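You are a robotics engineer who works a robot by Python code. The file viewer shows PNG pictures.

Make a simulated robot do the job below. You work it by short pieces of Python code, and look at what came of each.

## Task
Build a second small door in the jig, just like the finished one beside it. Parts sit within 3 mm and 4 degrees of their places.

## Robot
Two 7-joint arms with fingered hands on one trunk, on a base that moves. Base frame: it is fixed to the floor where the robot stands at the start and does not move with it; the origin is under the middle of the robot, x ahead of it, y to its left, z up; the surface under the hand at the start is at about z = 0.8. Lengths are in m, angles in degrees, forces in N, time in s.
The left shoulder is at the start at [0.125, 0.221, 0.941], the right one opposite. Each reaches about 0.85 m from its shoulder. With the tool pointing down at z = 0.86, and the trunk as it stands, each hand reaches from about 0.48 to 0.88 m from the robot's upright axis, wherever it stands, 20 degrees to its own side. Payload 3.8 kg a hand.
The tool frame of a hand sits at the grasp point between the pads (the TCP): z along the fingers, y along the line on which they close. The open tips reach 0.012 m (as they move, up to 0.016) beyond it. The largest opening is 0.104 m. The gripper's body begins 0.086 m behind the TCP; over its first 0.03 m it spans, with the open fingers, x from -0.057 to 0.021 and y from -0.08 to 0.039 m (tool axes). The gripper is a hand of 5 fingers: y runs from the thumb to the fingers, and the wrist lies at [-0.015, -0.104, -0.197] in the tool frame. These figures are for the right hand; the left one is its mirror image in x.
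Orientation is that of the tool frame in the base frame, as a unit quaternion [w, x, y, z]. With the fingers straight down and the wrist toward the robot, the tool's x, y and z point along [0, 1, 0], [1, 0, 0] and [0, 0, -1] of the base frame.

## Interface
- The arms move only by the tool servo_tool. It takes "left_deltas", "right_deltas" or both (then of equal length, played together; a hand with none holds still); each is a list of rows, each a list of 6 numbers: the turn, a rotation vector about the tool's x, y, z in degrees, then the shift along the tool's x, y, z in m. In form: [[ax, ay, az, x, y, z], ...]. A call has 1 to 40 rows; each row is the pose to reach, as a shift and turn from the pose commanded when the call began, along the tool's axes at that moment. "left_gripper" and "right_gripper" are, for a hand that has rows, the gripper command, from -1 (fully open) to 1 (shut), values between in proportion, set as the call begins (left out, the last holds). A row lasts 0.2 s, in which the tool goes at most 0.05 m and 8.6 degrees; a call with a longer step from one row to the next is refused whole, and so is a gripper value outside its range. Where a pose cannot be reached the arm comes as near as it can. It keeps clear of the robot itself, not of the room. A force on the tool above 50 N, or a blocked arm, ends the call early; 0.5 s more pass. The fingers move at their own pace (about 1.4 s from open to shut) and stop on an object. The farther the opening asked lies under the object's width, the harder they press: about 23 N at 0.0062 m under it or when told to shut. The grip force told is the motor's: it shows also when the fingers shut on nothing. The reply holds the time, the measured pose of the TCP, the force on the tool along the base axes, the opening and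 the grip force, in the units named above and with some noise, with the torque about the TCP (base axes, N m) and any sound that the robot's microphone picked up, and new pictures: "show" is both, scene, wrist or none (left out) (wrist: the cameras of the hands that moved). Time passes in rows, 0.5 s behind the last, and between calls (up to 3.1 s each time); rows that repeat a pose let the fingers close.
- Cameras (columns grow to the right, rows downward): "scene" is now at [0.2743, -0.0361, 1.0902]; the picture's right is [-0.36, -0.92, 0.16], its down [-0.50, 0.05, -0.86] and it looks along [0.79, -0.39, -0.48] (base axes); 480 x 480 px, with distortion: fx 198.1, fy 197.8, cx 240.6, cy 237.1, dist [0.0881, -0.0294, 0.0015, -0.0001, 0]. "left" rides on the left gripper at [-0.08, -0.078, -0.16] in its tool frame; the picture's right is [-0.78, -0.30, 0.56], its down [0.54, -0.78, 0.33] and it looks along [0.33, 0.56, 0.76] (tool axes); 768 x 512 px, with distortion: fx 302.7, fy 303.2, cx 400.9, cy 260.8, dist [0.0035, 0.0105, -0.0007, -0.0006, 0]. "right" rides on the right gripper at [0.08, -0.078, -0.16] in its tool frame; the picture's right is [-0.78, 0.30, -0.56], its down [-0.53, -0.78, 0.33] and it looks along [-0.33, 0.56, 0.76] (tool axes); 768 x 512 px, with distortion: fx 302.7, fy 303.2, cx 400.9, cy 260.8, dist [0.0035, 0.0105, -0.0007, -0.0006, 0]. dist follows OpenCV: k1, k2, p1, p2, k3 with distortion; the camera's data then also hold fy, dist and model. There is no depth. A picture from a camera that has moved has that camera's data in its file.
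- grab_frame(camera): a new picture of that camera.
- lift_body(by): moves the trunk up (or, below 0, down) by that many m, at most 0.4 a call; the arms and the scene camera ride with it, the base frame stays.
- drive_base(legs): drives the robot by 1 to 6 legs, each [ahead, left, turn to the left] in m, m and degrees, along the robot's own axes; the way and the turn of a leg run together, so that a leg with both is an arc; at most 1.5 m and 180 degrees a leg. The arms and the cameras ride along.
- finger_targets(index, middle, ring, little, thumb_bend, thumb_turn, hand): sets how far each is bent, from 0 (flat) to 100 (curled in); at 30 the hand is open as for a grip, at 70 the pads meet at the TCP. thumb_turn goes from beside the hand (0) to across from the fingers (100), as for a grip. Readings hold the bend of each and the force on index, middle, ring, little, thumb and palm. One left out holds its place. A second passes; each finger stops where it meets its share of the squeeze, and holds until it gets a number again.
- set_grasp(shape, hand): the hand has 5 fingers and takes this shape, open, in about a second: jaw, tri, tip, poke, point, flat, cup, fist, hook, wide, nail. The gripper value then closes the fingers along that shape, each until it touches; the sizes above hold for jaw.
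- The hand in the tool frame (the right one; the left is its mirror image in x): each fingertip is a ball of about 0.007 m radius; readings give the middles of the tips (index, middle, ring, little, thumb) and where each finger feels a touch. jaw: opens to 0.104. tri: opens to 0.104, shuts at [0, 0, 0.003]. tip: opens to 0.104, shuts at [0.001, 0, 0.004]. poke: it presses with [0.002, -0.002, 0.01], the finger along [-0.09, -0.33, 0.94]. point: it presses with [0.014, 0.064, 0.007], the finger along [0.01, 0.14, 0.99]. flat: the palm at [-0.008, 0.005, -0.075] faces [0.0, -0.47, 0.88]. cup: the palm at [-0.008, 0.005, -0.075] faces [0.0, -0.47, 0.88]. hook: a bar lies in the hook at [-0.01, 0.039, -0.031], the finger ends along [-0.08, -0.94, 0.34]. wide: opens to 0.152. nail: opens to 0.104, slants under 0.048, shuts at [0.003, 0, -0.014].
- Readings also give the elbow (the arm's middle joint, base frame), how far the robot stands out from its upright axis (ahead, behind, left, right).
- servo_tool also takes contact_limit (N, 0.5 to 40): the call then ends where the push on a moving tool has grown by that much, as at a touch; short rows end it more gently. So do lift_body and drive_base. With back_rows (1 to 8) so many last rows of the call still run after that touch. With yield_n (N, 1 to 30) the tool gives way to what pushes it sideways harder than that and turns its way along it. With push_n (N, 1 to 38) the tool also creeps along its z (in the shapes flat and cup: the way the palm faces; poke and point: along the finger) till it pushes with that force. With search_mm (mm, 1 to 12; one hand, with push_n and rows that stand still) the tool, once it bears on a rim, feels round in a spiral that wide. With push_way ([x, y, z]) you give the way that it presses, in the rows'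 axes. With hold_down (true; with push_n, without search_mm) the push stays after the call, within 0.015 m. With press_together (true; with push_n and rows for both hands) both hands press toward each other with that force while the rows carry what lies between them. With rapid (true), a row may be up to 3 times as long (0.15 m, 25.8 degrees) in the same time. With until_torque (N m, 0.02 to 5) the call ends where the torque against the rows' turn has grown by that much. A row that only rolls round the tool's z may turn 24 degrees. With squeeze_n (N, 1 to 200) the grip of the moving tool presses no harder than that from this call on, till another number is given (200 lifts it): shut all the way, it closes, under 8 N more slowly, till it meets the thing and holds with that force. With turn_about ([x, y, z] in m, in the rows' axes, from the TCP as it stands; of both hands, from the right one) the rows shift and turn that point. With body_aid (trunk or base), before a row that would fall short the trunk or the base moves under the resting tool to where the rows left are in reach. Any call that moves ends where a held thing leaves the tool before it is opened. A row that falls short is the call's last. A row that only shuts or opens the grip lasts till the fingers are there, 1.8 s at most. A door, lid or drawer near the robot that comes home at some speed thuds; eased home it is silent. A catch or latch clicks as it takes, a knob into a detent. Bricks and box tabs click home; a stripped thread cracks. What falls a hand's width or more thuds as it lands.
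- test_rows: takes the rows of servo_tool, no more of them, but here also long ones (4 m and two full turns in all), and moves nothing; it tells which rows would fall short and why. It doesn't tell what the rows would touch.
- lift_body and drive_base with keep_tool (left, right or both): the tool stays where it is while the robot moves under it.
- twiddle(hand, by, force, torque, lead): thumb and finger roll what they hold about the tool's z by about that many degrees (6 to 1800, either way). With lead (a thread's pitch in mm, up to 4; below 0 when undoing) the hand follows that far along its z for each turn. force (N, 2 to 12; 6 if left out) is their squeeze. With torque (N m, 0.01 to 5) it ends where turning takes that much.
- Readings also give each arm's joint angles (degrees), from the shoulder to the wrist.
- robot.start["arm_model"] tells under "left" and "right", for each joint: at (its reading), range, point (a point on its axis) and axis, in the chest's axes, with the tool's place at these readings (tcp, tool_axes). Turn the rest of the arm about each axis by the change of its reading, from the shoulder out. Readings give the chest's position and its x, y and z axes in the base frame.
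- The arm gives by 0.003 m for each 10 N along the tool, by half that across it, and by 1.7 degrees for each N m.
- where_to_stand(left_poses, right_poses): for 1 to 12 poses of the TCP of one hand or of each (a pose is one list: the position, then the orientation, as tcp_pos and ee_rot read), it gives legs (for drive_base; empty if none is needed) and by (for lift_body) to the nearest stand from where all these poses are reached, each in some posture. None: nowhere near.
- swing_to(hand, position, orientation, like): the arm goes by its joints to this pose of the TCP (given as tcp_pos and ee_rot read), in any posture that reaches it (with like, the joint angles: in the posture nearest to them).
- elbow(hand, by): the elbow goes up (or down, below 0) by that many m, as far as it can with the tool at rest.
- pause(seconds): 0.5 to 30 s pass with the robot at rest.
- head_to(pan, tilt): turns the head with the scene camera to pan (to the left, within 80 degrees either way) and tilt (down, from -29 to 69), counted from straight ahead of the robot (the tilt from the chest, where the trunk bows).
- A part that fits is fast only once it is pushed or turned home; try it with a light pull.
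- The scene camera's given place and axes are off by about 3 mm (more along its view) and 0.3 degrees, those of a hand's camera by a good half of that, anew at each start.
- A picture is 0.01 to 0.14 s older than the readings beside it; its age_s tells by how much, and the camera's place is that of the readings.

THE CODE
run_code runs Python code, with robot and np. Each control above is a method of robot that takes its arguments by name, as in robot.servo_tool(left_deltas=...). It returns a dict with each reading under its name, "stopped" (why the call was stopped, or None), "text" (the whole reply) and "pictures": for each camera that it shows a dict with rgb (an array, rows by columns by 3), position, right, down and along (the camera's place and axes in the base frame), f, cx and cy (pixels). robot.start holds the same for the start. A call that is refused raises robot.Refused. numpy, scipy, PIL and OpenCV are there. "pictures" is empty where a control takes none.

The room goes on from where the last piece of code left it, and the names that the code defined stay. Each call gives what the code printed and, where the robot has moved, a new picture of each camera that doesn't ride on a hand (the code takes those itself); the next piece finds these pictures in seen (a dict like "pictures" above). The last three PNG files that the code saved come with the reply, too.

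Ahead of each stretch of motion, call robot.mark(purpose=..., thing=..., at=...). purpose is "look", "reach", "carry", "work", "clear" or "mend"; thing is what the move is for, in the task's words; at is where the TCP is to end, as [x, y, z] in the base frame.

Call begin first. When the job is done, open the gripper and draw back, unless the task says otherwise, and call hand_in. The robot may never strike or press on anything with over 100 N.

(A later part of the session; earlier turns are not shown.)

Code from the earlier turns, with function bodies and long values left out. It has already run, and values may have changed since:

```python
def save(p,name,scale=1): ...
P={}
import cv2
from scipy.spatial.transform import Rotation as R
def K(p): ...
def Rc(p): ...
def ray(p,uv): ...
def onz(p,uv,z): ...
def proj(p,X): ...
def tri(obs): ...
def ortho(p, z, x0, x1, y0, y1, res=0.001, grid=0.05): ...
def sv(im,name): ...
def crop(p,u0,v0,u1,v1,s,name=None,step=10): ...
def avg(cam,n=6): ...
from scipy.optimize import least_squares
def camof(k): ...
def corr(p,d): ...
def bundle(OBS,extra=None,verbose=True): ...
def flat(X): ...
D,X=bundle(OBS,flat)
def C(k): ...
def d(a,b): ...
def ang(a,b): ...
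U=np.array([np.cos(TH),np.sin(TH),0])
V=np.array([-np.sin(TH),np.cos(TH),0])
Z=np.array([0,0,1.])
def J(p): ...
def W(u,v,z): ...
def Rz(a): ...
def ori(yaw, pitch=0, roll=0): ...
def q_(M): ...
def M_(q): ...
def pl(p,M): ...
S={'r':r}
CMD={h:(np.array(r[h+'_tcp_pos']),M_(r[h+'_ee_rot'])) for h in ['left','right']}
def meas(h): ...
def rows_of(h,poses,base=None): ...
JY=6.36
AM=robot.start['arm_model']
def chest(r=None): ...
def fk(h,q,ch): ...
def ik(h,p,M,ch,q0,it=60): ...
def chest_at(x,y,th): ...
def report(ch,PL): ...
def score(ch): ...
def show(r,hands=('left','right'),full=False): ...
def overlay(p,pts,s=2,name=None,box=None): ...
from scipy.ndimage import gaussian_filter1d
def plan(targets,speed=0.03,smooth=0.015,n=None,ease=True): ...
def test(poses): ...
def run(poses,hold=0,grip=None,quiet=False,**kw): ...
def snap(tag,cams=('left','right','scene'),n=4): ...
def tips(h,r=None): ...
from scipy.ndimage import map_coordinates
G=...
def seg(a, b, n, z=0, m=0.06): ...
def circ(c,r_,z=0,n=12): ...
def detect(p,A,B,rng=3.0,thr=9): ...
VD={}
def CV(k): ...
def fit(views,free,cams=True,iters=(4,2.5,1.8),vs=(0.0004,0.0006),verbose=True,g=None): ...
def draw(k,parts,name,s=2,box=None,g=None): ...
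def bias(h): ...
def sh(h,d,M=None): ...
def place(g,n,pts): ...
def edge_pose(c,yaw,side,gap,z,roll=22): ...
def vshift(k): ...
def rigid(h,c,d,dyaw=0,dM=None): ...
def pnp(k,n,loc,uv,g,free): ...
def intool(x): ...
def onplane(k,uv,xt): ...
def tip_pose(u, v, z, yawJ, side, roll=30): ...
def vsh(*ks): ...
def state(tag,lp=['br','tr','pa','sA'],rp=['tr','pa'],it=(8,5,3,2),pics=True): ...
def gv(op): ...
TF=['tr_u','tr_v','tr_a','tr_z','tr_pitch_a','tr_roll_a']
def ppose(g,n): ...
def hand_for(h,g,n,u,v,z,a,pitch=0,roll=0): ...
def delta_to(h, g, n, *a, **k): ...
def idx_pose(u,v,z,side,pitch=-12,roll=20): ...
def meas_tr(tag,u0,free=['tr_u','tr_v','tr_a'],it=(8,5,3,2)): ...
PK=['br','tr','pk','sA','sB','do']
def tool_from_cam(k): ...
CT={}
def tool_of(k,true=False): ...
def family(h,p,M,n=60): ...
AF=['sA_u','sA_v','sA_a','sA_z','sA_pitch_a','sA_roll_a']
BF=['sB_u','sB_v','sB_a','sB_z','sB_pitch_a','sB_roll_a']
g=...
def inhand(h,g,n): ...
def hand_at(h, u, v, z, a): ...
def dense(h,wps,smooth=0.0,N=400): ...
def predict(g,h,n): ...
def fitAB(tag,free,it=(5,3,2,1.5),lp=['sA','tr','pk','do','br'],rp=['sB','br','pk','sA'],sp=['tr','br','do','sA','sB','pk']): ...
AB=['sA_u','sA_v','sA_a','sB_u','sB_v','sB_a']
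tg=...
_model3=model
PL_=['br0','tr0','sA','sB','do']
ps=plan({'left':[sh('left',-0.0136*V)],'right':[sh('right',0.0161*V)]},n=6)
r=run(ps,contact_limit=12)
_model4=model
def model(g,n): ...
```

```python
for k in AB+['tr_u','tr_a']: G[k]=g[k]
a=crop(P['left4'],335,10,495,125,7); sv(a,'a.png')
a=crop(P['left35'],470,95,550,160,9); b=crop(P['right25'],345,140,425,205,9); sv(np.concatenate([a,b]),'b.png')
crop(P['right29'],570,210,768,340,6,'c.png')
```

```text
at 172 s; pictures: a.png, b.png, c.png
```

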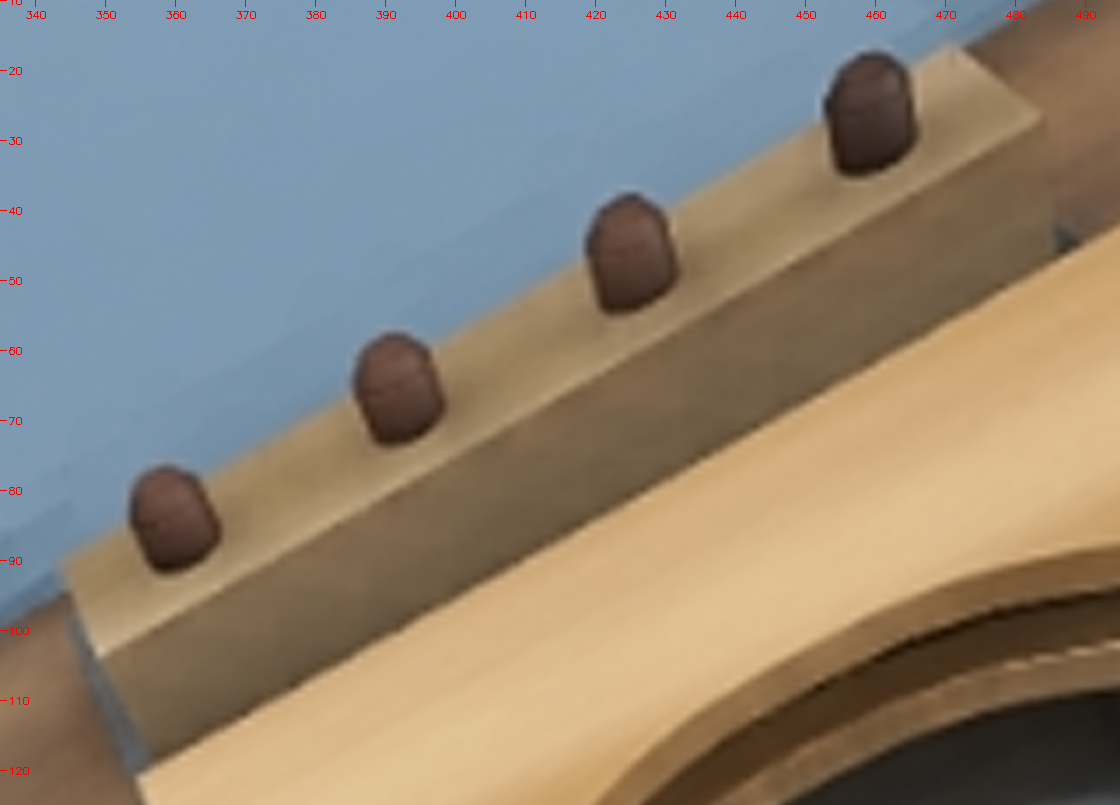

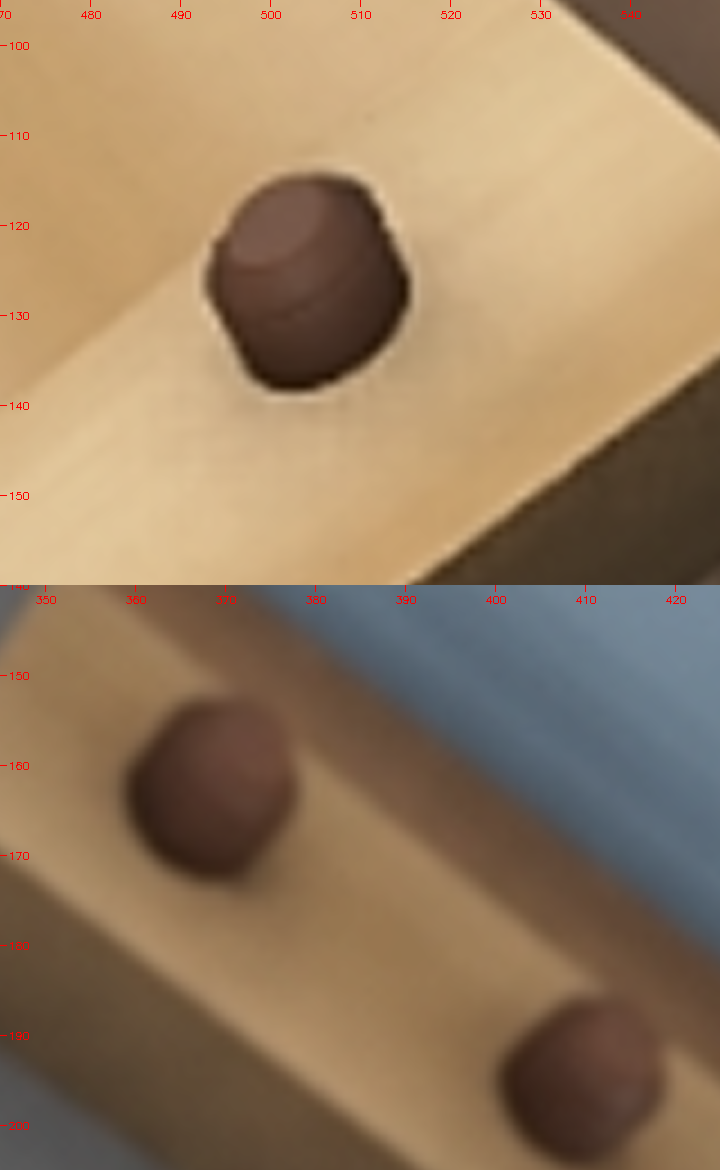

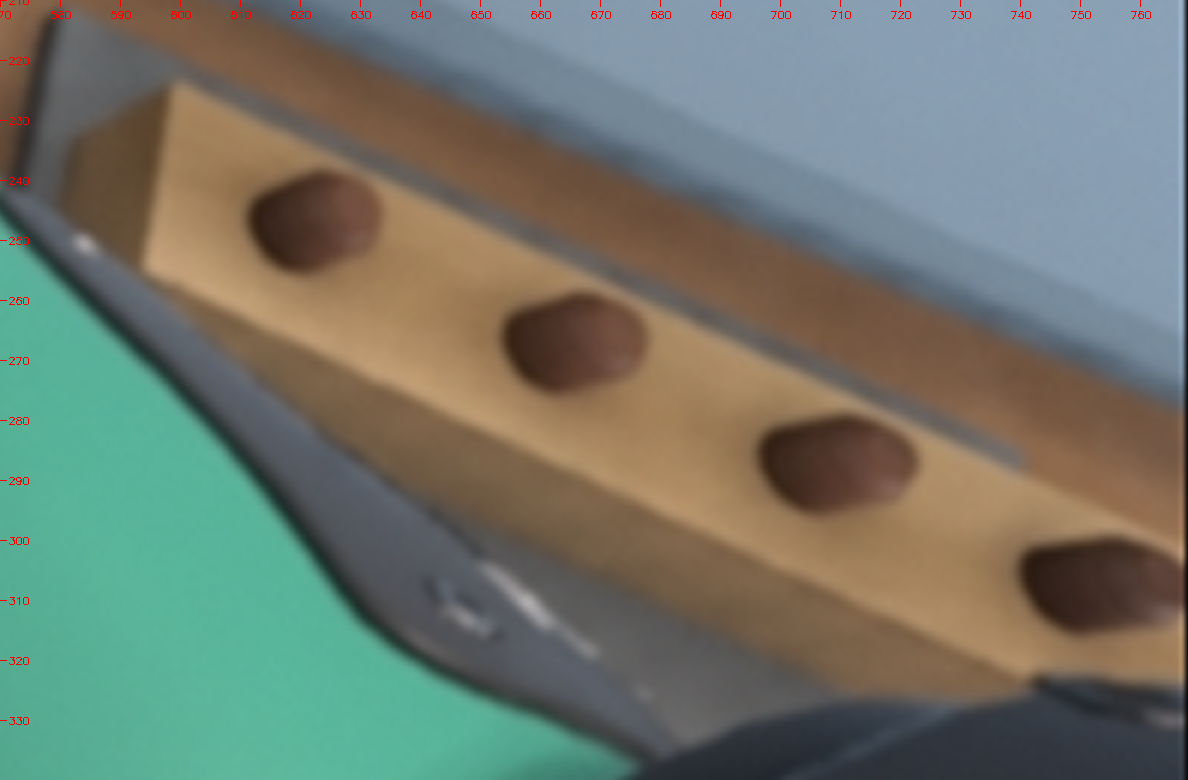

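```python
PG=dict(r=0.006,h1=0.0075,r2=0.004,H=0.0102)
tt_=np.arange(36)*2*np.pi/36
def head_pts(base,axis=Z,pg=PG):
    a=np.array(axis,float); a/=np.linalg.norm(a); e1=np.cross(a,[0.1,1,0.05]); e1/=np.linalg.norm(e1); e2=np.cross(a,e1); ring=np.cos(tt_)[:,None]*e1+np.sin(tt_)[:,None]*e2
    return np.concatenate([base+ring*pg['r'],base+a*pg['h1']+ring*pg['r'],base+a*pg['H']+ring*pg['r2']])
NA=np.arange(24)*2*np.pi/24; NN=np.c_[np.cos(NA),np.sin(NA)]
def support(p,pts):
    uv=proj(p,pts); d=uv@NN.T; w=np.exp((d-d.max(0))*6); return d.max(0),(w.T@uv)/w.sum(0)[:,None]
def detect_dark(p,pts,rng=3,thr=6):
    im=np.asarray(p['rgb']).astype(float); sup,a=support(p,pts); a=a+NN*(sup-(a*NN).sum(1))[:,None]
    s=np.arange(-rng-2,rng+2.01,0.25); q=a[:,None,:]+s[None,:,None]*NN[:,None,:]
    prof=np.stack([map_coordinates(im[...,c],[q[...,1],q[...,0]],order=1,mode='nearest') for c in range(3)],-1)
    gr=gaussian_filter1d(prof[...,1],2.0,axis=1,order=1)*4; w=np.exp(-0.5*(s/(rng*1.3))**2)*(np.abs(s)<=rng)
    i=np.clip(np.argmax(gr*w,1),1,len(s)-2); ii=np.arange(len(a)); y0,y1,y2=gr[ii,i-1],gr[ii,i],gr[ii,i+1]
    off=s[i]+np.clip(0.125*(y0-y2)/np.minimum(y0-2*y1+y2,-1e-6),-0.3,0.3); ins=prof[ii,np.maximum(i-8,0)]
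    ok=(y1>thr)&(ins[:,0]>ins[:,2]+6)&(ins[:,1]<100)&(a[:,0]>4)&(a[:,0]<im.shape[1]-5)&(a[:,1]>4)&(a[:,1]<im.shape[0]-5)
    return ok,sup+off
def fit_pegs(views,bases,size=False,zfix=None,iters=(5,3,2)):
    bases=np.array(bases,float); n=len(bases); ks=list(PG)
    for rng in iters:
        det={(k,i):detect_dark(CV(k),head_pts(bases[i]),rng) for k in views for i in range(n)}
        def un(x):
            b=np.c_[x[:2*n].reshape(n,2),np.full(n,zfix if zfix else x[2*n])]; return b,(dict(zip(ks,x[2*n+1:])) if size else PG)
        def f(x):
            b,pg=un(x); return np.concatenate([(support(CV(k),head_pts(b[i],Z,pg))[0]-d[1])[d[0]] for (k,i),d in det.items()])
        s=least_squares(f,np.r_[bases[:,:2].ravel(),bases[0,2],[PG[k] for k in ks] if size else []],loss='cauchy',f_scale=0.5,x_scale=0.001)
        bases,pg=un(s.x); PG.update(pg)
    print('n',len(s.fun),'med',np.median(np.abs(s.fun)).round(2),J(bases).round(4).tolist(),{k:round(float(v),4) for k,v in PG.items()})
    return bases
b0=[W(0.373,-0.2207,0.828),W(0.3715,-0.2605,0.828),W(0.37,-0.3005,0.828),W(0.3685,-0.3405,0.828)]
PEG=fit_pegs(['left0','left2','left3','left4','left9','left13','left21','right3','right4','right21','right23','right29','right30','right37','right39','right24'],b0,size=True)
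fit_pegs(['left35','left36','left34','left23','left22','right23','left25'],[W(0.2625,0.219,0.82)])
```

```text
n 1495 med 0.19 [[0.3732, -0.2214, 0.8271], [0.3717, -0.2613, 0.8271], [0.3702, -0.3013, 0.8271], [0.3688, -0.3411, 0.8271]] {'r': 0.0062, 'h1': 0.0079, 'r2': 0.0038, 'H': 0.0108}
n 168 med 0.21 [[0.2622, 0.2189, 0.8197]] {'r': 0.0062, 'h1': 0.0079, 'r2': 0.0038, 'H': 0.0108}
at 172 s; pictures: none, as the robot has not moved
```

```python
l=G['L']/2-G['hu']
HOLE={'FR':place(G,'sB',[(-l,G['hv'],0)])[0],'NR':place(G,'sB',[(l,G['hv'],0)])[0],'NL':place(G,'sA',[(-l,G['hv'],0)])[0],'FL':place(G,'sA',[(l,G['hv'],0)])[0]}
ch0=chest()
for n,p in [('p1',PEG[0]),('p4',PEG[3])]+list(HOLE.items()):
    for yaw in [-30,0,30,60]:
        q,e,pts=ik('right',p+[0,0,0.02],ori(JY+yaw),ch0,S['r']['right_joint angles'],100); lo,hi=np.array(AM['right']['range']).T
        print(n,yaw,'err %.4f'%e,'margin',round(np.minimum(q-lo,hi-q).min()),np.round(q).astype(int),pts[3].round(2))
def cam_at(h,p,M):
    q=dict(P[h+'39']); q['position']=p+M@CT[h][0]; q['right'],q['down'],q['along']=(M@CT[h][1]).T; return q
best=[]; HP=np.array(list(HOLE.values()))+[0,0,0.012]
for u in [0.05,0.1,0.15,0.2]:
  for v in [0.26,0.30,0.34]:
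    for z in [0.88,0.92]:
      for yaw in [-80,-60,-40,-20,0]:
        for roll in [-30,-15,0]:
          for pitch in [0,20,40]:
            M=ori(JY+yaw,pitch,roll); p=W(u,v,z); c=cam_at('left',p,M); uv=proj(c,HP)
            if J(c['position'])[1]<0.27 or (uv[:,0]<465).any() or (uv[:,0]>750).any() or (uv[:,1]<25).any() or (uv[:,1]>490).any(): continue
            best.append((round(np.linalg.norm(HP-c['position'],axis=1).mean(),3),u,v,z,yaw,pitch,roll,J(c['position']).round(2).tolist()))
best.sort()
for b in best[:12]:
    q,e,pts=ik('left',W(*b[1:4]),ori(JY+b[4],b[5],b[6]),ch0,S['r']['left_joint angles'],100); print(b,'err %.4f'%e,np.round(q).astype(int))
```

```text
p1 -30 err 0.0001 margin 43 [106  22 -88  55  57 -72  61] [ 0.44 -0.36  1.03]
p1 0 err 0.0000 margin 52 [105  29 -86  57  72 -59  26] [ 0.43 -0.39  1.03]
p1 30 err 0.0001 margin 40 [104  25 -80  42  96 -59 -24] [ 0.43 -0.37  1.03]
p1 60 err 0.0226 margin 19 [105  16 -76  21 110 -74 -66] [ 0.45 -0.29  1.04]
p4 -30 err 0.0000 margin 49 [106  32 -87  52  61 -66  48] [ 0.42 -0.4   1.03]
p4 0 err 0.0000 margin 46 [105  35 -83  48  81 -56   7] [ 0.41 -0.42  1.03]
p4 30 err 0.0036 margin 9 [106  20 -76  11 104 -66 -51] [ 0.44 -0.35  1.04]
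p4 60 err 0.0482 margin 15 [105  24 -75  17 111 -79 -76] [ 0.45 -0.33  1.04]
FR -30 err 0.0000 margin 25 [107  25 -88  88  53 -90  86] [ 0.43 -0.37  1.04]
FR 0 err 0.0000 margin 44 [106  34 -87  93  59 -71  57] [ 0.42 -0.41  1.03]
FR 30 err 0.0000 margin 55 [105  38 -86  89  79 -58  17] [ 0.41 -0.43  1.03]
FR 60 err 0.0000 margin 52 [102  34 -81  75 102 -63 -29] [ 0.42 -0.41  1.02]
NR -30 err 0.0000 margin 3 [ 104   42  -84  141   59 -112  115] [ 0.39 -0.45  1.03]
NR 0 err 0.0096 margin 0 [111  55 -90 144  59 -86  84] [ 0.35 -0.5   1.05]
NR 30 err 0.0015 margin 0 [106  68 -85 144  68 -65  45] [ 0.3  -0.53  1.03]
NR 60 err 0.0000 margin 8 [103  69 -84 136  92 -56   0] [ 0.29 -0.54  1.03]
NL -30 err 0.0000 margin 0 [ 110    0  -90  112   67 -115  130] [ 0.45 -0.24  1.05]
NL 0 err 0.0000 margin 13 [ 106   11  -87  123   55 -102  101] [ 0.45 -0.3   1.03]
NL 30 err 0.0001 margin 16 [106  22 -87 128  57 -80  72] [ 0.44 -0.36  1.03]
NL 60 err 0.0001 margin 20 [106  29 -87 124  72 -61  34] [ 0.43 -0.39  1.03]
FL -30 err 0.0001 margin 14 [107  -9 -88  60  53 -93  91] [ 0.44 -0.2   1.04]
FL 0 err 0.0000 margin 26 [107   3 -88  73  56 -77  68] [ 0.45 -0.26  1.04]
FL 30 err 0.0000 margin 32 [106   9 -87  74  69 -61  33] [ 0.45 -0.29  1.03]
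FL 60 err 0.0000 margin 31 [104   8 -83  64  93 -59 -13] [ 0.45 -0.29  1.02]
(np.float64(0.472), 0.2, 0.3, 0.92, -40, 20, -30, [0.1, 0.39, 1.06]) err 0.0000 [ 140   86 -124   94  151  -56  -41]
(np.float64(0.472), 0.2, 0.34, 0.88, -40, 0, -30, [0.15, 0.4, 1.06]) err 0.0000 [ 134   77 -121   83  140  -69  -30]
(np.float64(0.478), 0.05, 0.3, 0.92, -40, 40, 0, [-0.13, 0.34, 0.99]) err 0.0024 [ 138  144 -112  144  120  -44  -46]
(np.float64(0.486), 0.15, 0.34, 0.92, -40, 20, -15, [0.02, 0.4, 1.06]) err 0.0000 [ 147  105 -119  111  124  -59  -31]
(np.float64(0.489), 0.2, 0.34, 0.88, -40, 20, -30, [0.1, 0.43, 1.02]) err 0.0000 [ 140   86 -131   87  157  -59  -51]
(np.float64(0.492), 0.2, 0.34, 0.92, -40, 0, -30, [0.15, 0.4, 1.1]) err 0.0000 [ 137   77 -119   82  139  -73  -26]
(np.float64(0.497), 0.05, 0.34, 0.88, -40, 40, 0, [-0.13, 0.38, 0.95]) err 0.0000 [ 135  146 -116  137  127  -46  -60]
(np.float64(0.504), 0.15, 0.34, 0.92, -60, 40, 0, [-0.0, 0.44, 0.99]) err 0.0000 [ 157  113 -132  107  142  -58  -68]
(np.float64(0.506), 0.2, 0.34, 0.92, -40, 20, -30, [0.1, 0.43, 1.06]) err 0.0000 [ 142   86 -127   88  153  -62  -45]
(np.float64(0.508), 0.05, 0.34, 0.92, -40, 40, 0, [-0.13, 0.38, 0.99]) err 0.0000 [ 140  145 -110  138  124  -50  -50]
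(np.float64(0.511), 0.1, 0.34, 0.92, -40, 40, -15, [-0.06, 0.42, 1.0]) err 0.0000 [ 149  128 -121  120  134  -56  -49]
(np.float64(0.514), 0.05, 0.34, 0.88, -20, 40, -30, [-0.11, 0.41, 0.97]) err 0.0000 [ 140  145 -121  130  133  -51  -47]
at 172 s; pictures: none, as the robot has not moved
```

```python
snap('q0')
save(P['sq0'],'s.png',2); save(P['leftq0'],'l.png',1.3); save(P['rightq0'],'r.png',1.3)
print({k:np.round(v,4) for k,v in D.items()})
```

```text
{'scene': array([-0.0003,  0.0034, -0.0037, -0.0038, -0.0013,  0.0015]), 'left': array([-0.0005, -0.0018, -0.    , -0.0016,  0.0038, -0.003 ]), 'right': array([ 0.0001,  0.001 ,  0.0033, -0.0005,  0.001 ,  0.002 ])}
at 175 s; pictures: s.png, l.png, r.png
```

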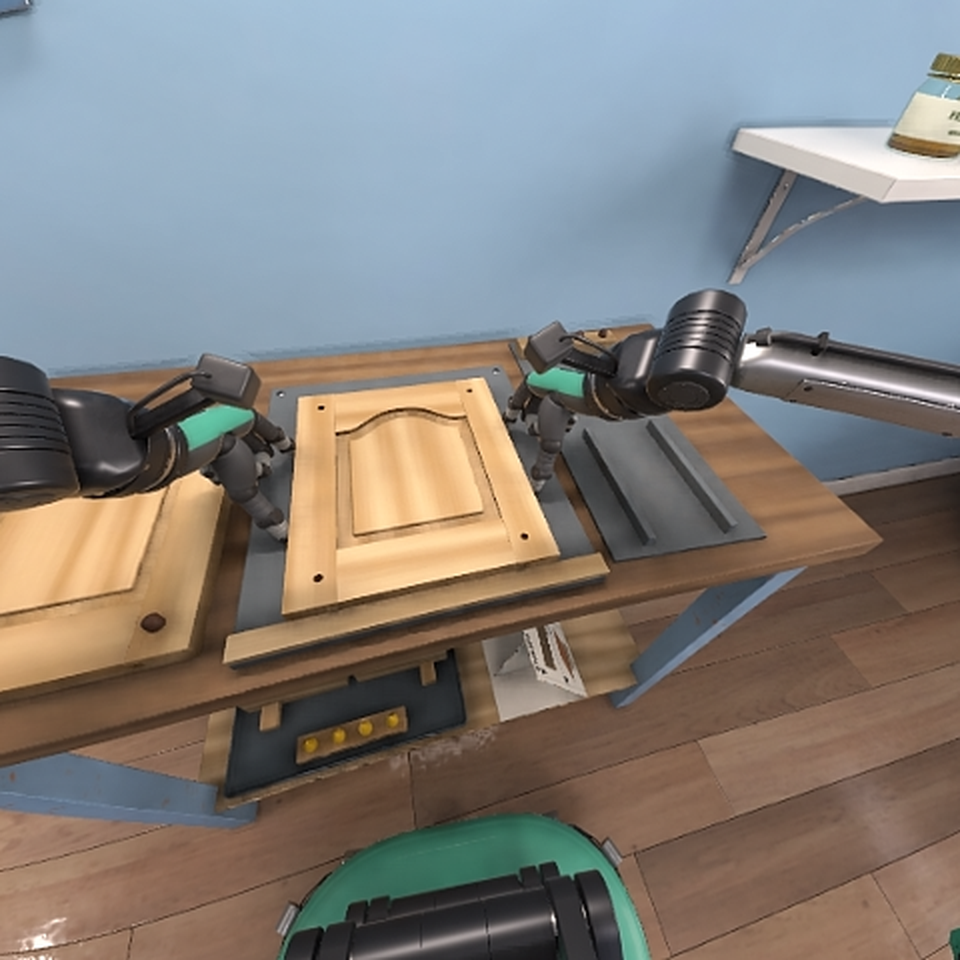

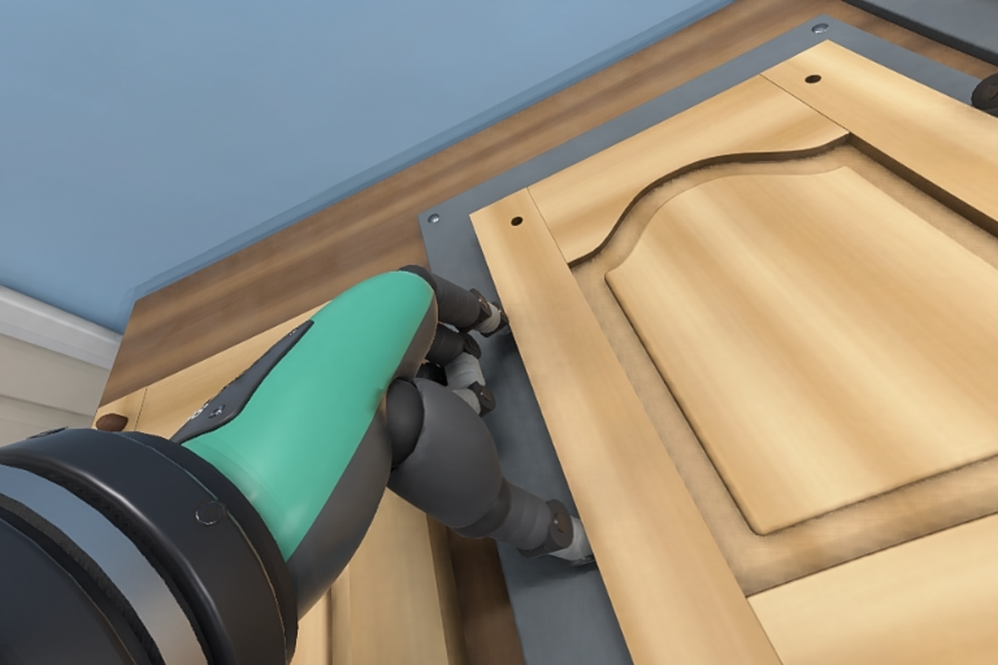

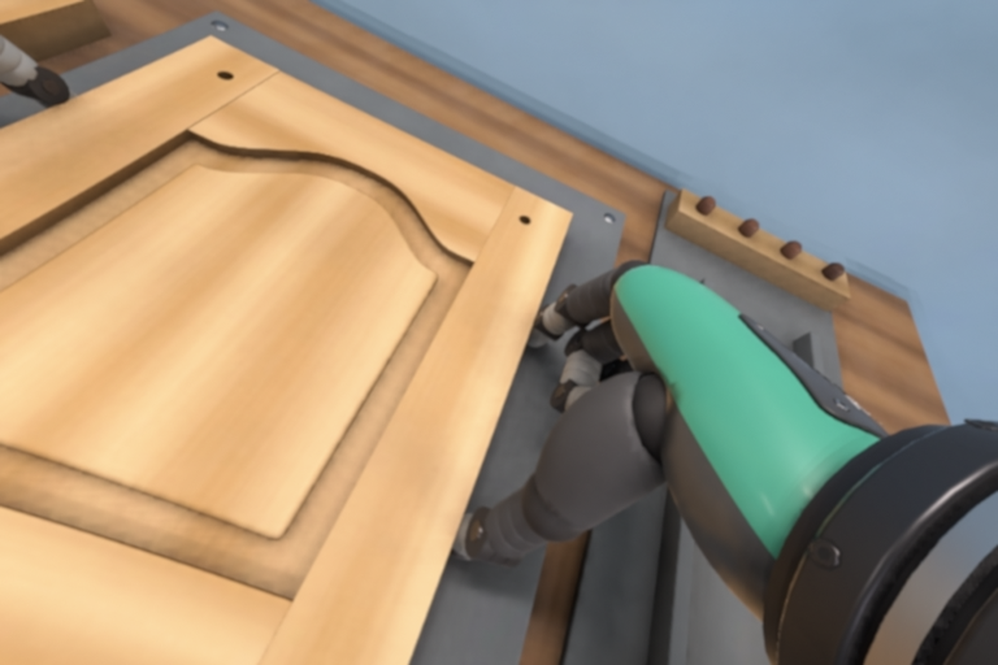

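```python
print({h:J(CMD[h][0]) for h in CMD})
pl=W(0.15,0.34,0.92); Ml=ori(JY-40,20,-15)
c=cam_at('left',pl,Ml); print('cam J',J(c['position']),{k:proj(c,v[None]).round(0).tolist() for k,v in HOLE.items()},proj(c,PEG).round(0).tolist())
L0=CMD['left']; R0_=CMD['right']
def mid(Ma,Mb,f): return Ma@R.from_rotvec(f*R.from_matrix(Ma.T@Mb).as_rotvec()).as_matrix()
tl=[(L0[0]+V*0.008+Z*0.003,L0[1]),(L0[0]+V*0.012+Z*0.045,L0[1]),(W(0.148,0.21,0.905),mid(L0[1],Ml,0.35)),(pl,Ml)]
Mr=ori(JY)
tr=[(R0_[0]-V*0.008+Z*0.003,R0_[1]),(R0_[0]-V*0.012+Z*0.045,R0_[1]),(W(0.2,-0.17,0.89),mid(R0_[1],Mr,0.4)),(W(0.30,-0.205,0.885),Mr)]
ps=plan({'left':tl,'right':tr},speed=0.025,smooth=0.006)
for h in ps: print(h,[J(p).round(3).tolist() for p,_ in ps[h]])
test(ps)
```

```text
{'left': array([0.147 , 0.1261, 0.8234]), 'right': array([ 0.147 , -0.1245,  0.8236])}
cam J [0.0239 0.3982 1.0589] {'FR': [[528.0, 126.0]], 'NR': [[746.0, 90.0]], 'NL': [[716.0, 197.0]], 'FL': [[474.0, 195.0]]} [[502.0, 105.0], [511.0, 96.0], [519.0, 87.0], [527.0, 79.0]]
left [[0.147, 0.13, 0.826], [0.147, 0.135, 0.836], [0.147, 0.137, 0.856], [0.147, 0.147, 0.873], [0.147, 0.167, 0.883], [0.148, 0.187, 0.893], [0.148, 0.206, 0.903], [0.148, 0.226, 0.907], [0.149, 0.245, 0.909], [0.149, 0.264, 0.911], [0.149, 0.283, 0.913], [0.149, 0.302, 0.916], [0.15, 0.317, 0.917], [0.15, 0.329, 0.919], [0.15, 0.336, 0.92], [0.15, 0.34, 0.92]]
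right [[0.147, -0.128, 0.826], [0.147, -0.133, 0.832], [0.147, -0.134, 0.847], [0.148, -0.137, 0.864], [0.158, -0.143, 0.873], [0.172, -0.152, 0.879], [0.186, -0.161, 0.884], [0.201, -0.17, 0.889], [0.217, -0.176, 0.889], [0.234, -0.182, 0.888], [0.251, -0.188, 0.887], [0.267, -0.193, 0.887], [0.28, -0.198, 0.886], [0.29, -0.202, 0.885], [0.297, -0.204, 0.885], [0.3, -0.205, 0.885]]
test: every row is in reach
left fingertips at the last pose, as now bent (base frame): [[0.592, 0.269, 0.937], [0.544, 0.327, 0.96], [0.55, 0.344, 0.963], [0.555, 0.356, 0.966], [0.504, 0.33, 0.9]]
right fingertips at the last pose, as now bent (base frame): [[0.808, -0.221, 0.882], [0.754, -0.236, 0.933], [0.753, -0.252, 0.941], [0.752, -0.263, 0.948], [0.702, -0.233, 0.885]]
at 177 s; pictures: scene
```

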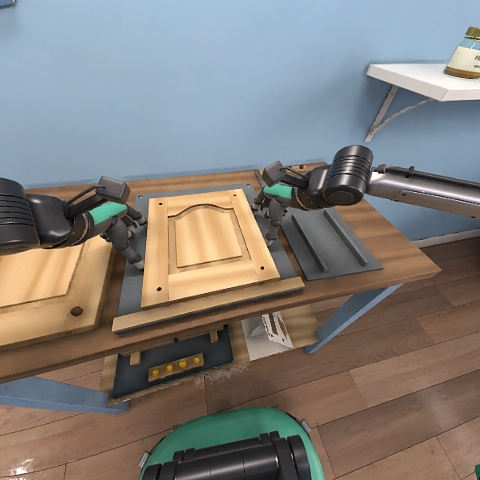

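```python
pl=W(0.16,0.29,0.905); Ml=ori(JY-50,20,-15)
c=cam_at('left',pl,Ml); print('cam J',J(c['position']),{k:proj(c,v[None]).round(0).tolist() for k,v in HOLE.items()},proj(c,PEG).round(0).tolist())
tl=[(L0[0]+V*0.010,L0[1]),(L0[0]+V*0.012+Z*0.045,L0[1]),(W(0.15,0.2,0.90),mid(L0[1],Ml,0.35)),(pl,Ml)]
tr=[(R0_[0]-V*0.012,R0_[1]),(R0_[0]-V*0.014+Z*0.045,R0_[1]),(W(0.2,-0.17,0.885),mid(R0_[1],Mr,0.4)),(W(0.30,-0.205,0.885),Mr)]
ps=plan({'left':tl,'right':tr},speed=0.025,smooth=0.004)
for h in ps: print(h,[J(p).round(3).tolist() for p,_ in ps[h][:5]])
res=test(ps)
if 'every row' in res['text']:
    robot.mark(purpose='clear',thing='stiles',at=[float(x) for x in tr[-1][0]])
    r=run(ps)
    robot.mark(purpose='reach',thing='peg',at=[float(x) for x in PEG[0]+Z*0.010])
    r=robot.set_grasp(shape='tri',hand='right'); show(r,['right'])
    print(r['right_fingertips'])
    snap('q1'); save(P['leftq1'],'l.png',1.3); save(P['rightq1'],'r.png',1.3)
```

```text
cam J [0.046  0.3692 1.0439] {'FR': [[476.0, 145.0]], 'NR': [[667.0, 104.0]], 'NL': [[669.0, 204.0]], 'FL': [[431.0, 218.0]]} [[447.0, 127.0], [455.0, 118.0], [462.0, 109.0], [468.0, 102.0]]
left [[0.147, 0.131, 0.824], [0.147, 0.136, 0.829], [0.147, 0.137, 0.846], [0.147, 0.139, 0.868], [0.148, 0.152, 0.876]]
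right [[0.147, -0.128, 0.824], [0.147, -0.134, 0.825], [0.147, -0.137, 0.833], [0.147, -0.138, 0.848], [0.147, -0.138, 0.863]]
test: every row is in reach
left fingertips at the last pose, as now bent (base frame): [[0.597, 0.217, 0.918], [0.564, 0.279, 0.945], [0.573, 0.295, 0.948], [0.58, 0.305, 0.951], [0.526, 0.287, 0.885]]
right fingertips at the last pose, as now bent (base frame): [[0.807, -0.22, 0.882], [0.754, -0.236, 0.933], [0.753, -0.252, 0.941], [0.752, -0.263, 0.948], [0.702, -0.233, 0.885]]
t 183.0 stopped: None
  left J [0.1591 0.2892 0.9057] err mm [-0.9 -0.8  0.7] deg [0.1 0.  0.2] F [0.0, 0.6, -0.3] M [0.01, -0.02, 0.0] open 0.1036 grip 0.0
     q [136.5, 94.9, -115.9, 108.7, 134.6, -54.5, -40.3] elb [0.1645, 0.4644, 1.0211] ff [0.0, 0.0, 0.0, 0.0, 0.0, 0.0] bend [30.0, 93.0, 95.0, 97.0, 30.0, 97.0]
  right J [ 0.3001 -0.2053  0.8867] err mm [ 0.1 -0.3  1.7] deg [ 0.2 -0.2 -0.4] F [0.4, 0.3, 0.1] M [-0.02, 0.02, 0.0] open 0.0978 grip 0.0
     q [108.4, 42.3, -84.3, 84.3, 68.1, -67.2, 39.3] elb [0.3931, -0.448, 1.0422] ff [0.0, 0.0, 0.0, 0.0, 0.1, 0.0] bend [30.0, 93.0, 95.0, 96.0, 35.0, 97.0]
  > left joints allow a turn about the tool's z of: [140.0, -190.0]
  > right joints allow a turn about the tool's z of: [100.0, -80.0]
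t 183.9 stopped: None
  right J [ 0.3001 -0.2052  0.8866] err mm [ 0.1 -0.2  1.6] deg [ 0.2 -0.2 -0.4] F [0.1, -0.6, -0.4] M [-0.01, 0.01, 0.0] open 0.0939 grip 0.1
     q [108.4, 42.3, -84.3, 84.3, 68.1, -67.2, 39.3] elb [0.3916, -0.4491, 1.0429] ff [0.0, 0.1, 0.0, 0.1, 0.1, 0.0] bend [31.0, 34.0, 95.0, 96.0, 35.0, 97.0]
[[0.0076, 0.0578, 0.0024], [-0.0084, 0.0539, 0.0032], [-0.0246, -0.0077, -0.0548], [-0.0358, -0.0087, -0.0612], [-0.0006, -0.0594, 0.0005]]
at 184 s; pictures: scene, l.png, r.png
```

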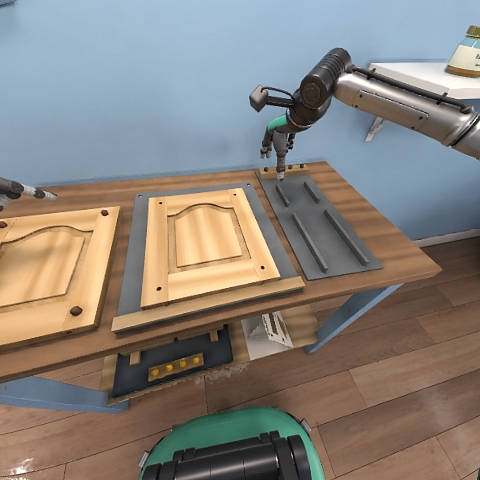

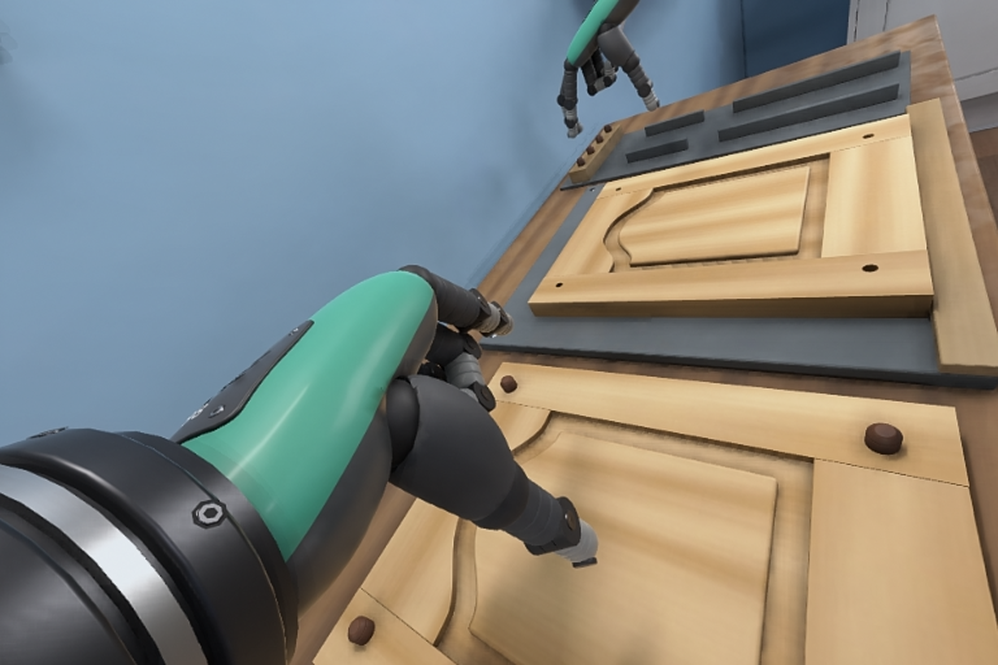

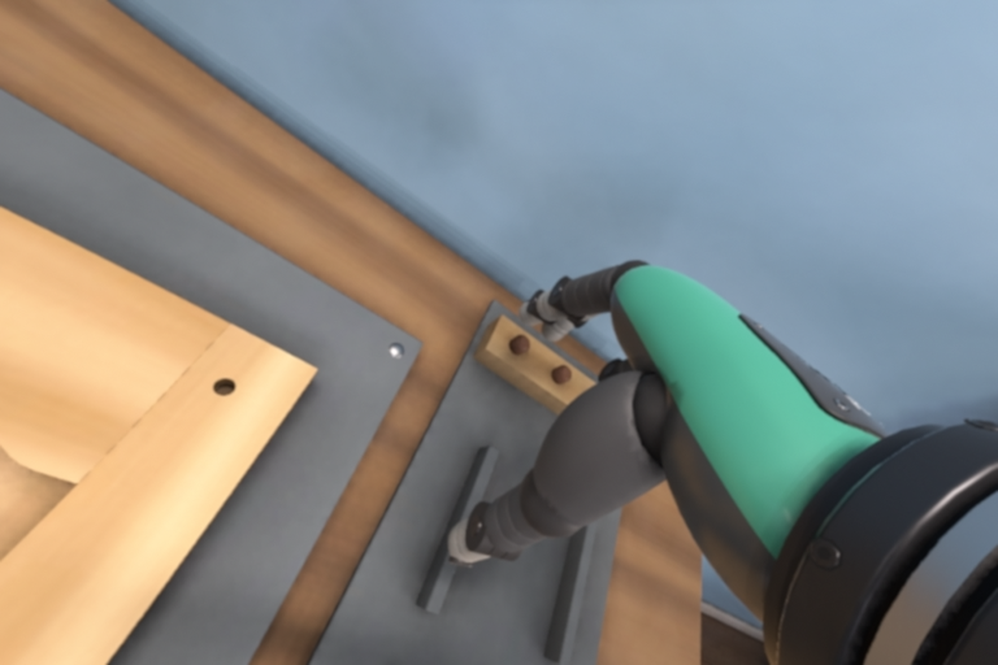

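```python
tgt=(PEG[0]-U*0.0013+Z*(0.857-PEG[0][2]),ori(JY))
ps=plan({'right':[(W(0.355,-0.218,0.878),ori(JY)),tgt]},n=8,smooth=0.01)
robot.mark(purpose='reach',thing='peg',at=[float(x) for x in PEG[0]+Z*0.010])
r=run(ps,grip={'right':gv(0.020)},hold=1)
print(r['right_fingertips'], J(tips('right')).round(4))
snap('q2'); crop(P['rightq2'],300,220,480,400,5,'r.png'); crop(P['leftq2'],400,40,520,160,7,'l.png')
```

```text
t 186.6 stopped: None
  right J [ 0.371  -0.2234  0.8563] err mm [-0.9 -2.  -0.7] deg [ 0.2 -0.2 -0.4] F [-0.7, 0.6, -0.2] M [-0.01, -0.02, 0.0] open 0.0198 grip 0.0
     q [105.2, 29.2, -83.7, 57.8, 70.9, -60.1, 25.9] elb [0.4257, -0.3892, 1.0318] ff [0.1, 0.1, 0.0, 0.0, 0.1, 0.1] bend [63.0, 63.0, 95.0, 96.0, 62.0, 100.0]
  > right joints allow a turn about the tool's z of: [60.0, -40.0]
[[0.0095, 0.0162, 0.0039], [-0.0089, 0.0176, 0.0032], [-0.025, -0.0064, -0.0553], [-0.0358, -0.0087, -0.0612], [0.0003, -0.0172, 0.0034]] [[ 0.3873 -0.214   0.8525]
 [ 0.3886 -0.2324  0.8531]
 [ 0.3643 -0.2485  0.9115]
 [ 0.3619 -0.2593  0.9174]
 [ 0.3538 -0.223   0.8528]]
at 187 s; pictures: scene, r.png, l.png
```

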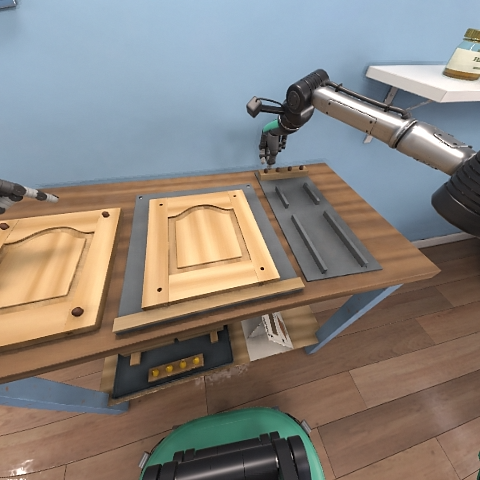

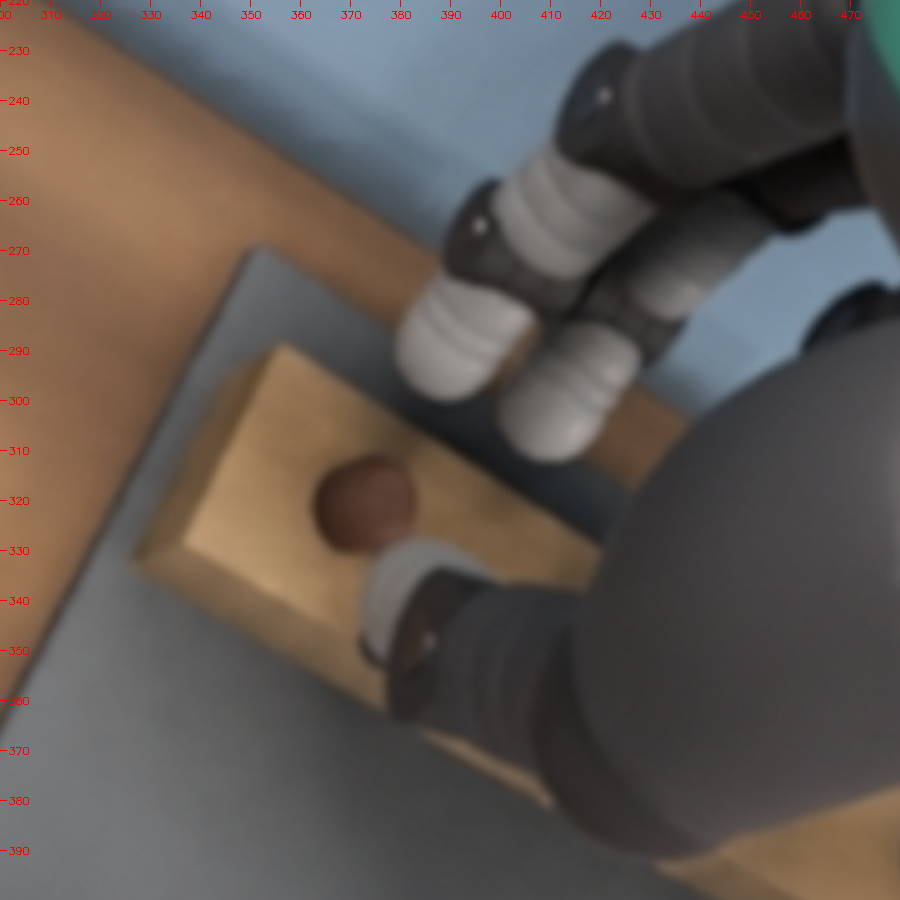

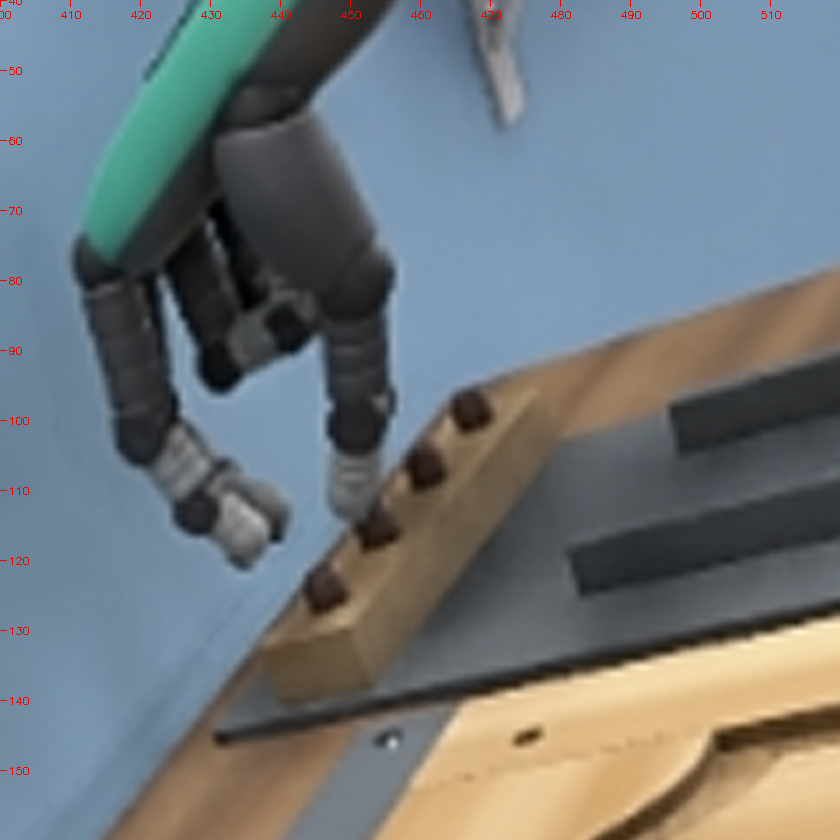

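```python
def ov(k,sets,box,s,name,cols=[(255,0,0),(0,255,0),(0,200,255),(255,255,0)]):
    p=CV(k); im=crop(p,*box,s)
    for pts,c in zip(sets,cols):
        for u in (proj(p,np.array(pts))-box[:2])*s:
            if abs(u).max()<5000: cv2.circle(im,(int(round(u[0]*16)),int(round(u[1]*16))),16,c,-1,cv2.LINE_AA,4)
    sv(im,name)
def ball(k,c,r=0.007):
    p=CV(k); d=c-p['position']; d/=np.linalg.norm(d); e1=np.cross(d,Z); e1/=np.linalg.norm(e1); e2=np.cross(d,e1); t=np.linspace(0,2*np.pi,30)
    return c+r*(np.cos(t)[:,None]*e1+np.sin(t)[:,None]*e2)
# view shift of the left (parked) camera from the door
fit({'leftq2':['sAo','tre','bre','sBo','do']},[],cams=False,iters=(4,2.5,1.5),vs=(0.002,0.004),g=g); vsh('leftq2')
b=fit_pegs(['rightq2'],[PEG[0]],zfix=0.8271); print('peg seen - model mm',(J(b[0])-J(PEG[0]))*1000)
T=tips('right')[[0,1,4]]
ov('rightq2',[head_pts(b[0]),np.concatenate([ball('rightq2',t) for t in T])],(340,260,440,360),9,'r.png')
ov('leftq2',[np.concatenate([head_pts(x)[::3] for x in PEG]),np.concatenate([ball('leftq2',t) for t in T])],(415,85,485,155),12,'l.png')
```

```text
leftq2 view mm [-0.5  0.8  1.8] deg [0.17 0.1  0.04] {'sAo': (63, 0.25), 'tre': (16, 0.03), 'bre': (28, 0.19), 'sBo': (68, 0.13), 'do': (34, 0.43)}
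{}
view shifts J [array([ 1.4, -0.2, -1.5])]
n 22 med 0.09 [[0.3735, -0.2221, 0.8271]] {'r': 0.0062, 'h1': 0.0079, 'r2': 0.0038, 'H': 0.0108}
peg seen - model mm [ 0.2877 -0.6866  0.0363]
at 187 s; pictures: r.png, l.png
```

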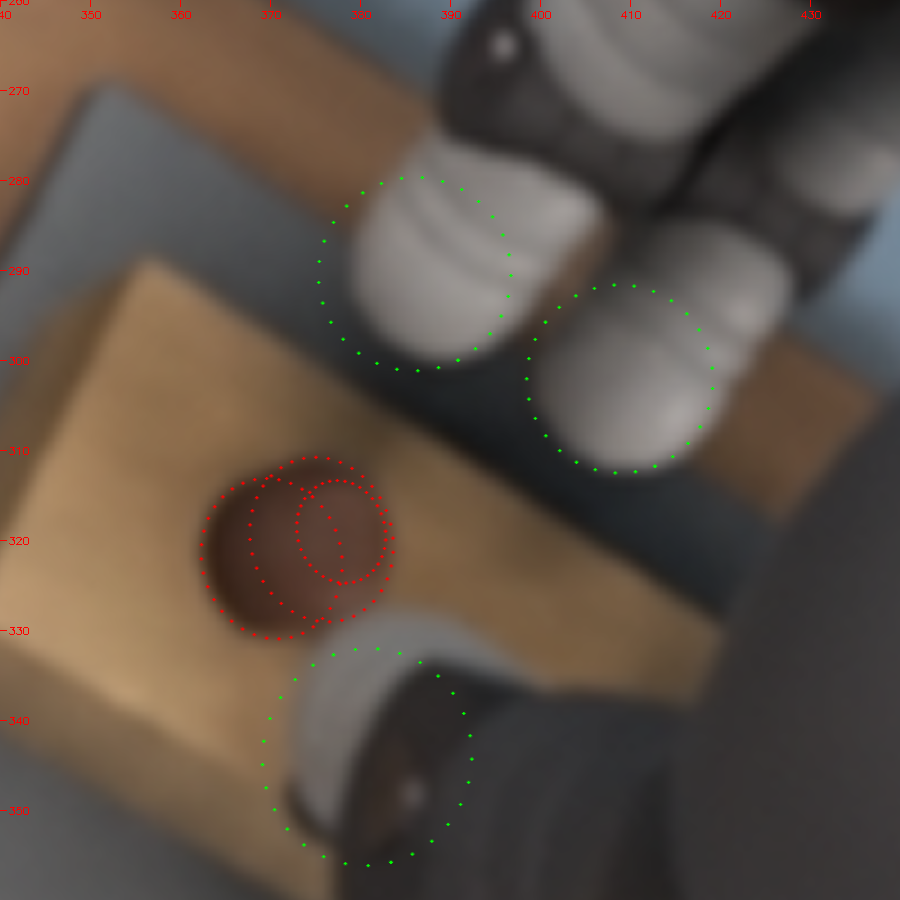

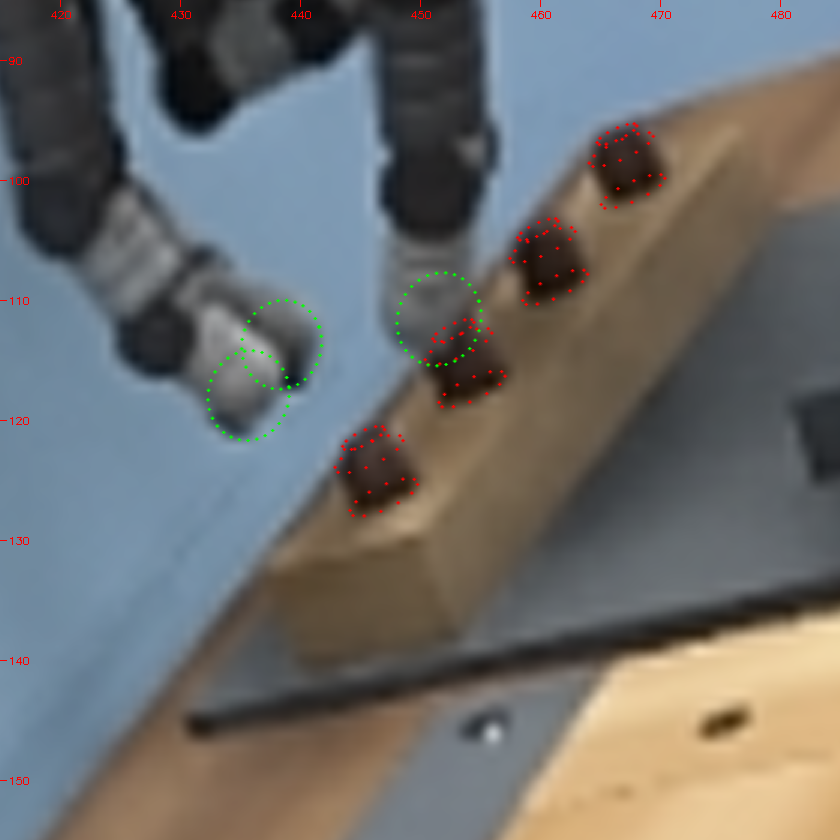

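```python
r=robot.servo_tool.__doc__
tgt=sh('right',U*0.0003+V*0.0015+Z*(0.8385-CMD['right'][0][2]))
ps=plan({'right':[tgt]},n=4)
r=run(ps,contact_limit=3)
print(r['right_fingertips'], J(tips('right')).round(4), r['right_touch'])
snap('q3')
T=tips('right')[[0,1,4]]
ov('rightq3',[head_pts(b[0]),np.concatenate([ball('rightq3',t) for t in T])],(340,260,440,360),9,'r.png')
VD['leftq3']=VD['leftq2']
ov('leftq3',[np.concatenate([head_pts(x)[::3] for x in PEG]),np.concatenate([ball('leftq3',t) for t in T])],(415,85,485,155),12,'l.png')
```

```text
t 187.9 stopped: None
  right J [ 0.3713 -0.2222  0.8405] err mm [-0.9 -2.3  2. ] deg [ 0.2 -0.2 -0.4] F [0.1, -0.4, -0.6] M [-0.07, 0.01, 0.0] open 0.02 grip 0.0
     q [103.5, 29.2, -84.0, 58.1, 69.8, -58.6, 26.7] elb [0.4258, -0.3915, 1.0217] ff [0.0, 0.0, 0.0, 0.1, 0.1, 0.1] bend [63.0, 63.0, 95.0, 96.0, 62.0, 100.0]
  > right joints allow a turn about the tool's z of: [60.0, -40.0]
Traceback (most recent call last):
  File "code79", line 6, in <module>
    print(r['right_fingertips'], J(tips('right')).round(4), r['right_touch'])
                                                            ~^^^^^^^^^^^^^^^
KeyError: 'right_touch'
at 188 s; pictures: scene
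```

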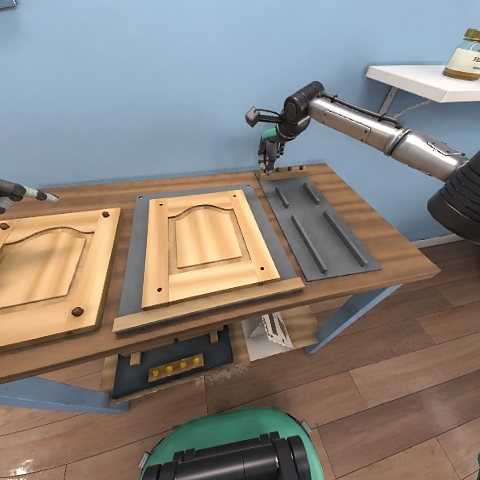

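```python
r=S['r']; print(r['right_fingertips'], J(tips('right')).round(4))
snap('q3')
T=tips('right')[[0,1,4]]
ov('rightq3',[head_pts(b[0]),np.concatenate([ball('rightq3',t) for t in T])],(340,260,440,360),9,'r.png')
VD['leftq3']=VD['leftq2']
ov('leftq3',[np.concatenate([head_pts(x)[::3] for x in PEG]),np.concatenate([ball('leftq3',t) for t in T])],(415,85,485,155),12,'l.png')
print(J(tool_of('rightq3')[0]))
```

```text
[[0.0083, 0.0172, 0.004], [-0.0089, 0.0176, 0.0032], [-0.025, -0.0064, -0.0553], [-0.0356, -0.0076, -0.0614], [-0.001, -0.0178, 0.0024]] [[ 0.3886 -0.214   0.8366]
 [ 0.3889 -0.2312  0.8373]
 [ 0.3646 -0.2473  0.8957]
 [ 0.3633 -0.2579  0.9018]
 [ 0.3535 -0.223   0.838 ]]
[ 0.3727 -0.2232  0.838 ]
at 188 s; pictures: r.png, l.png
```

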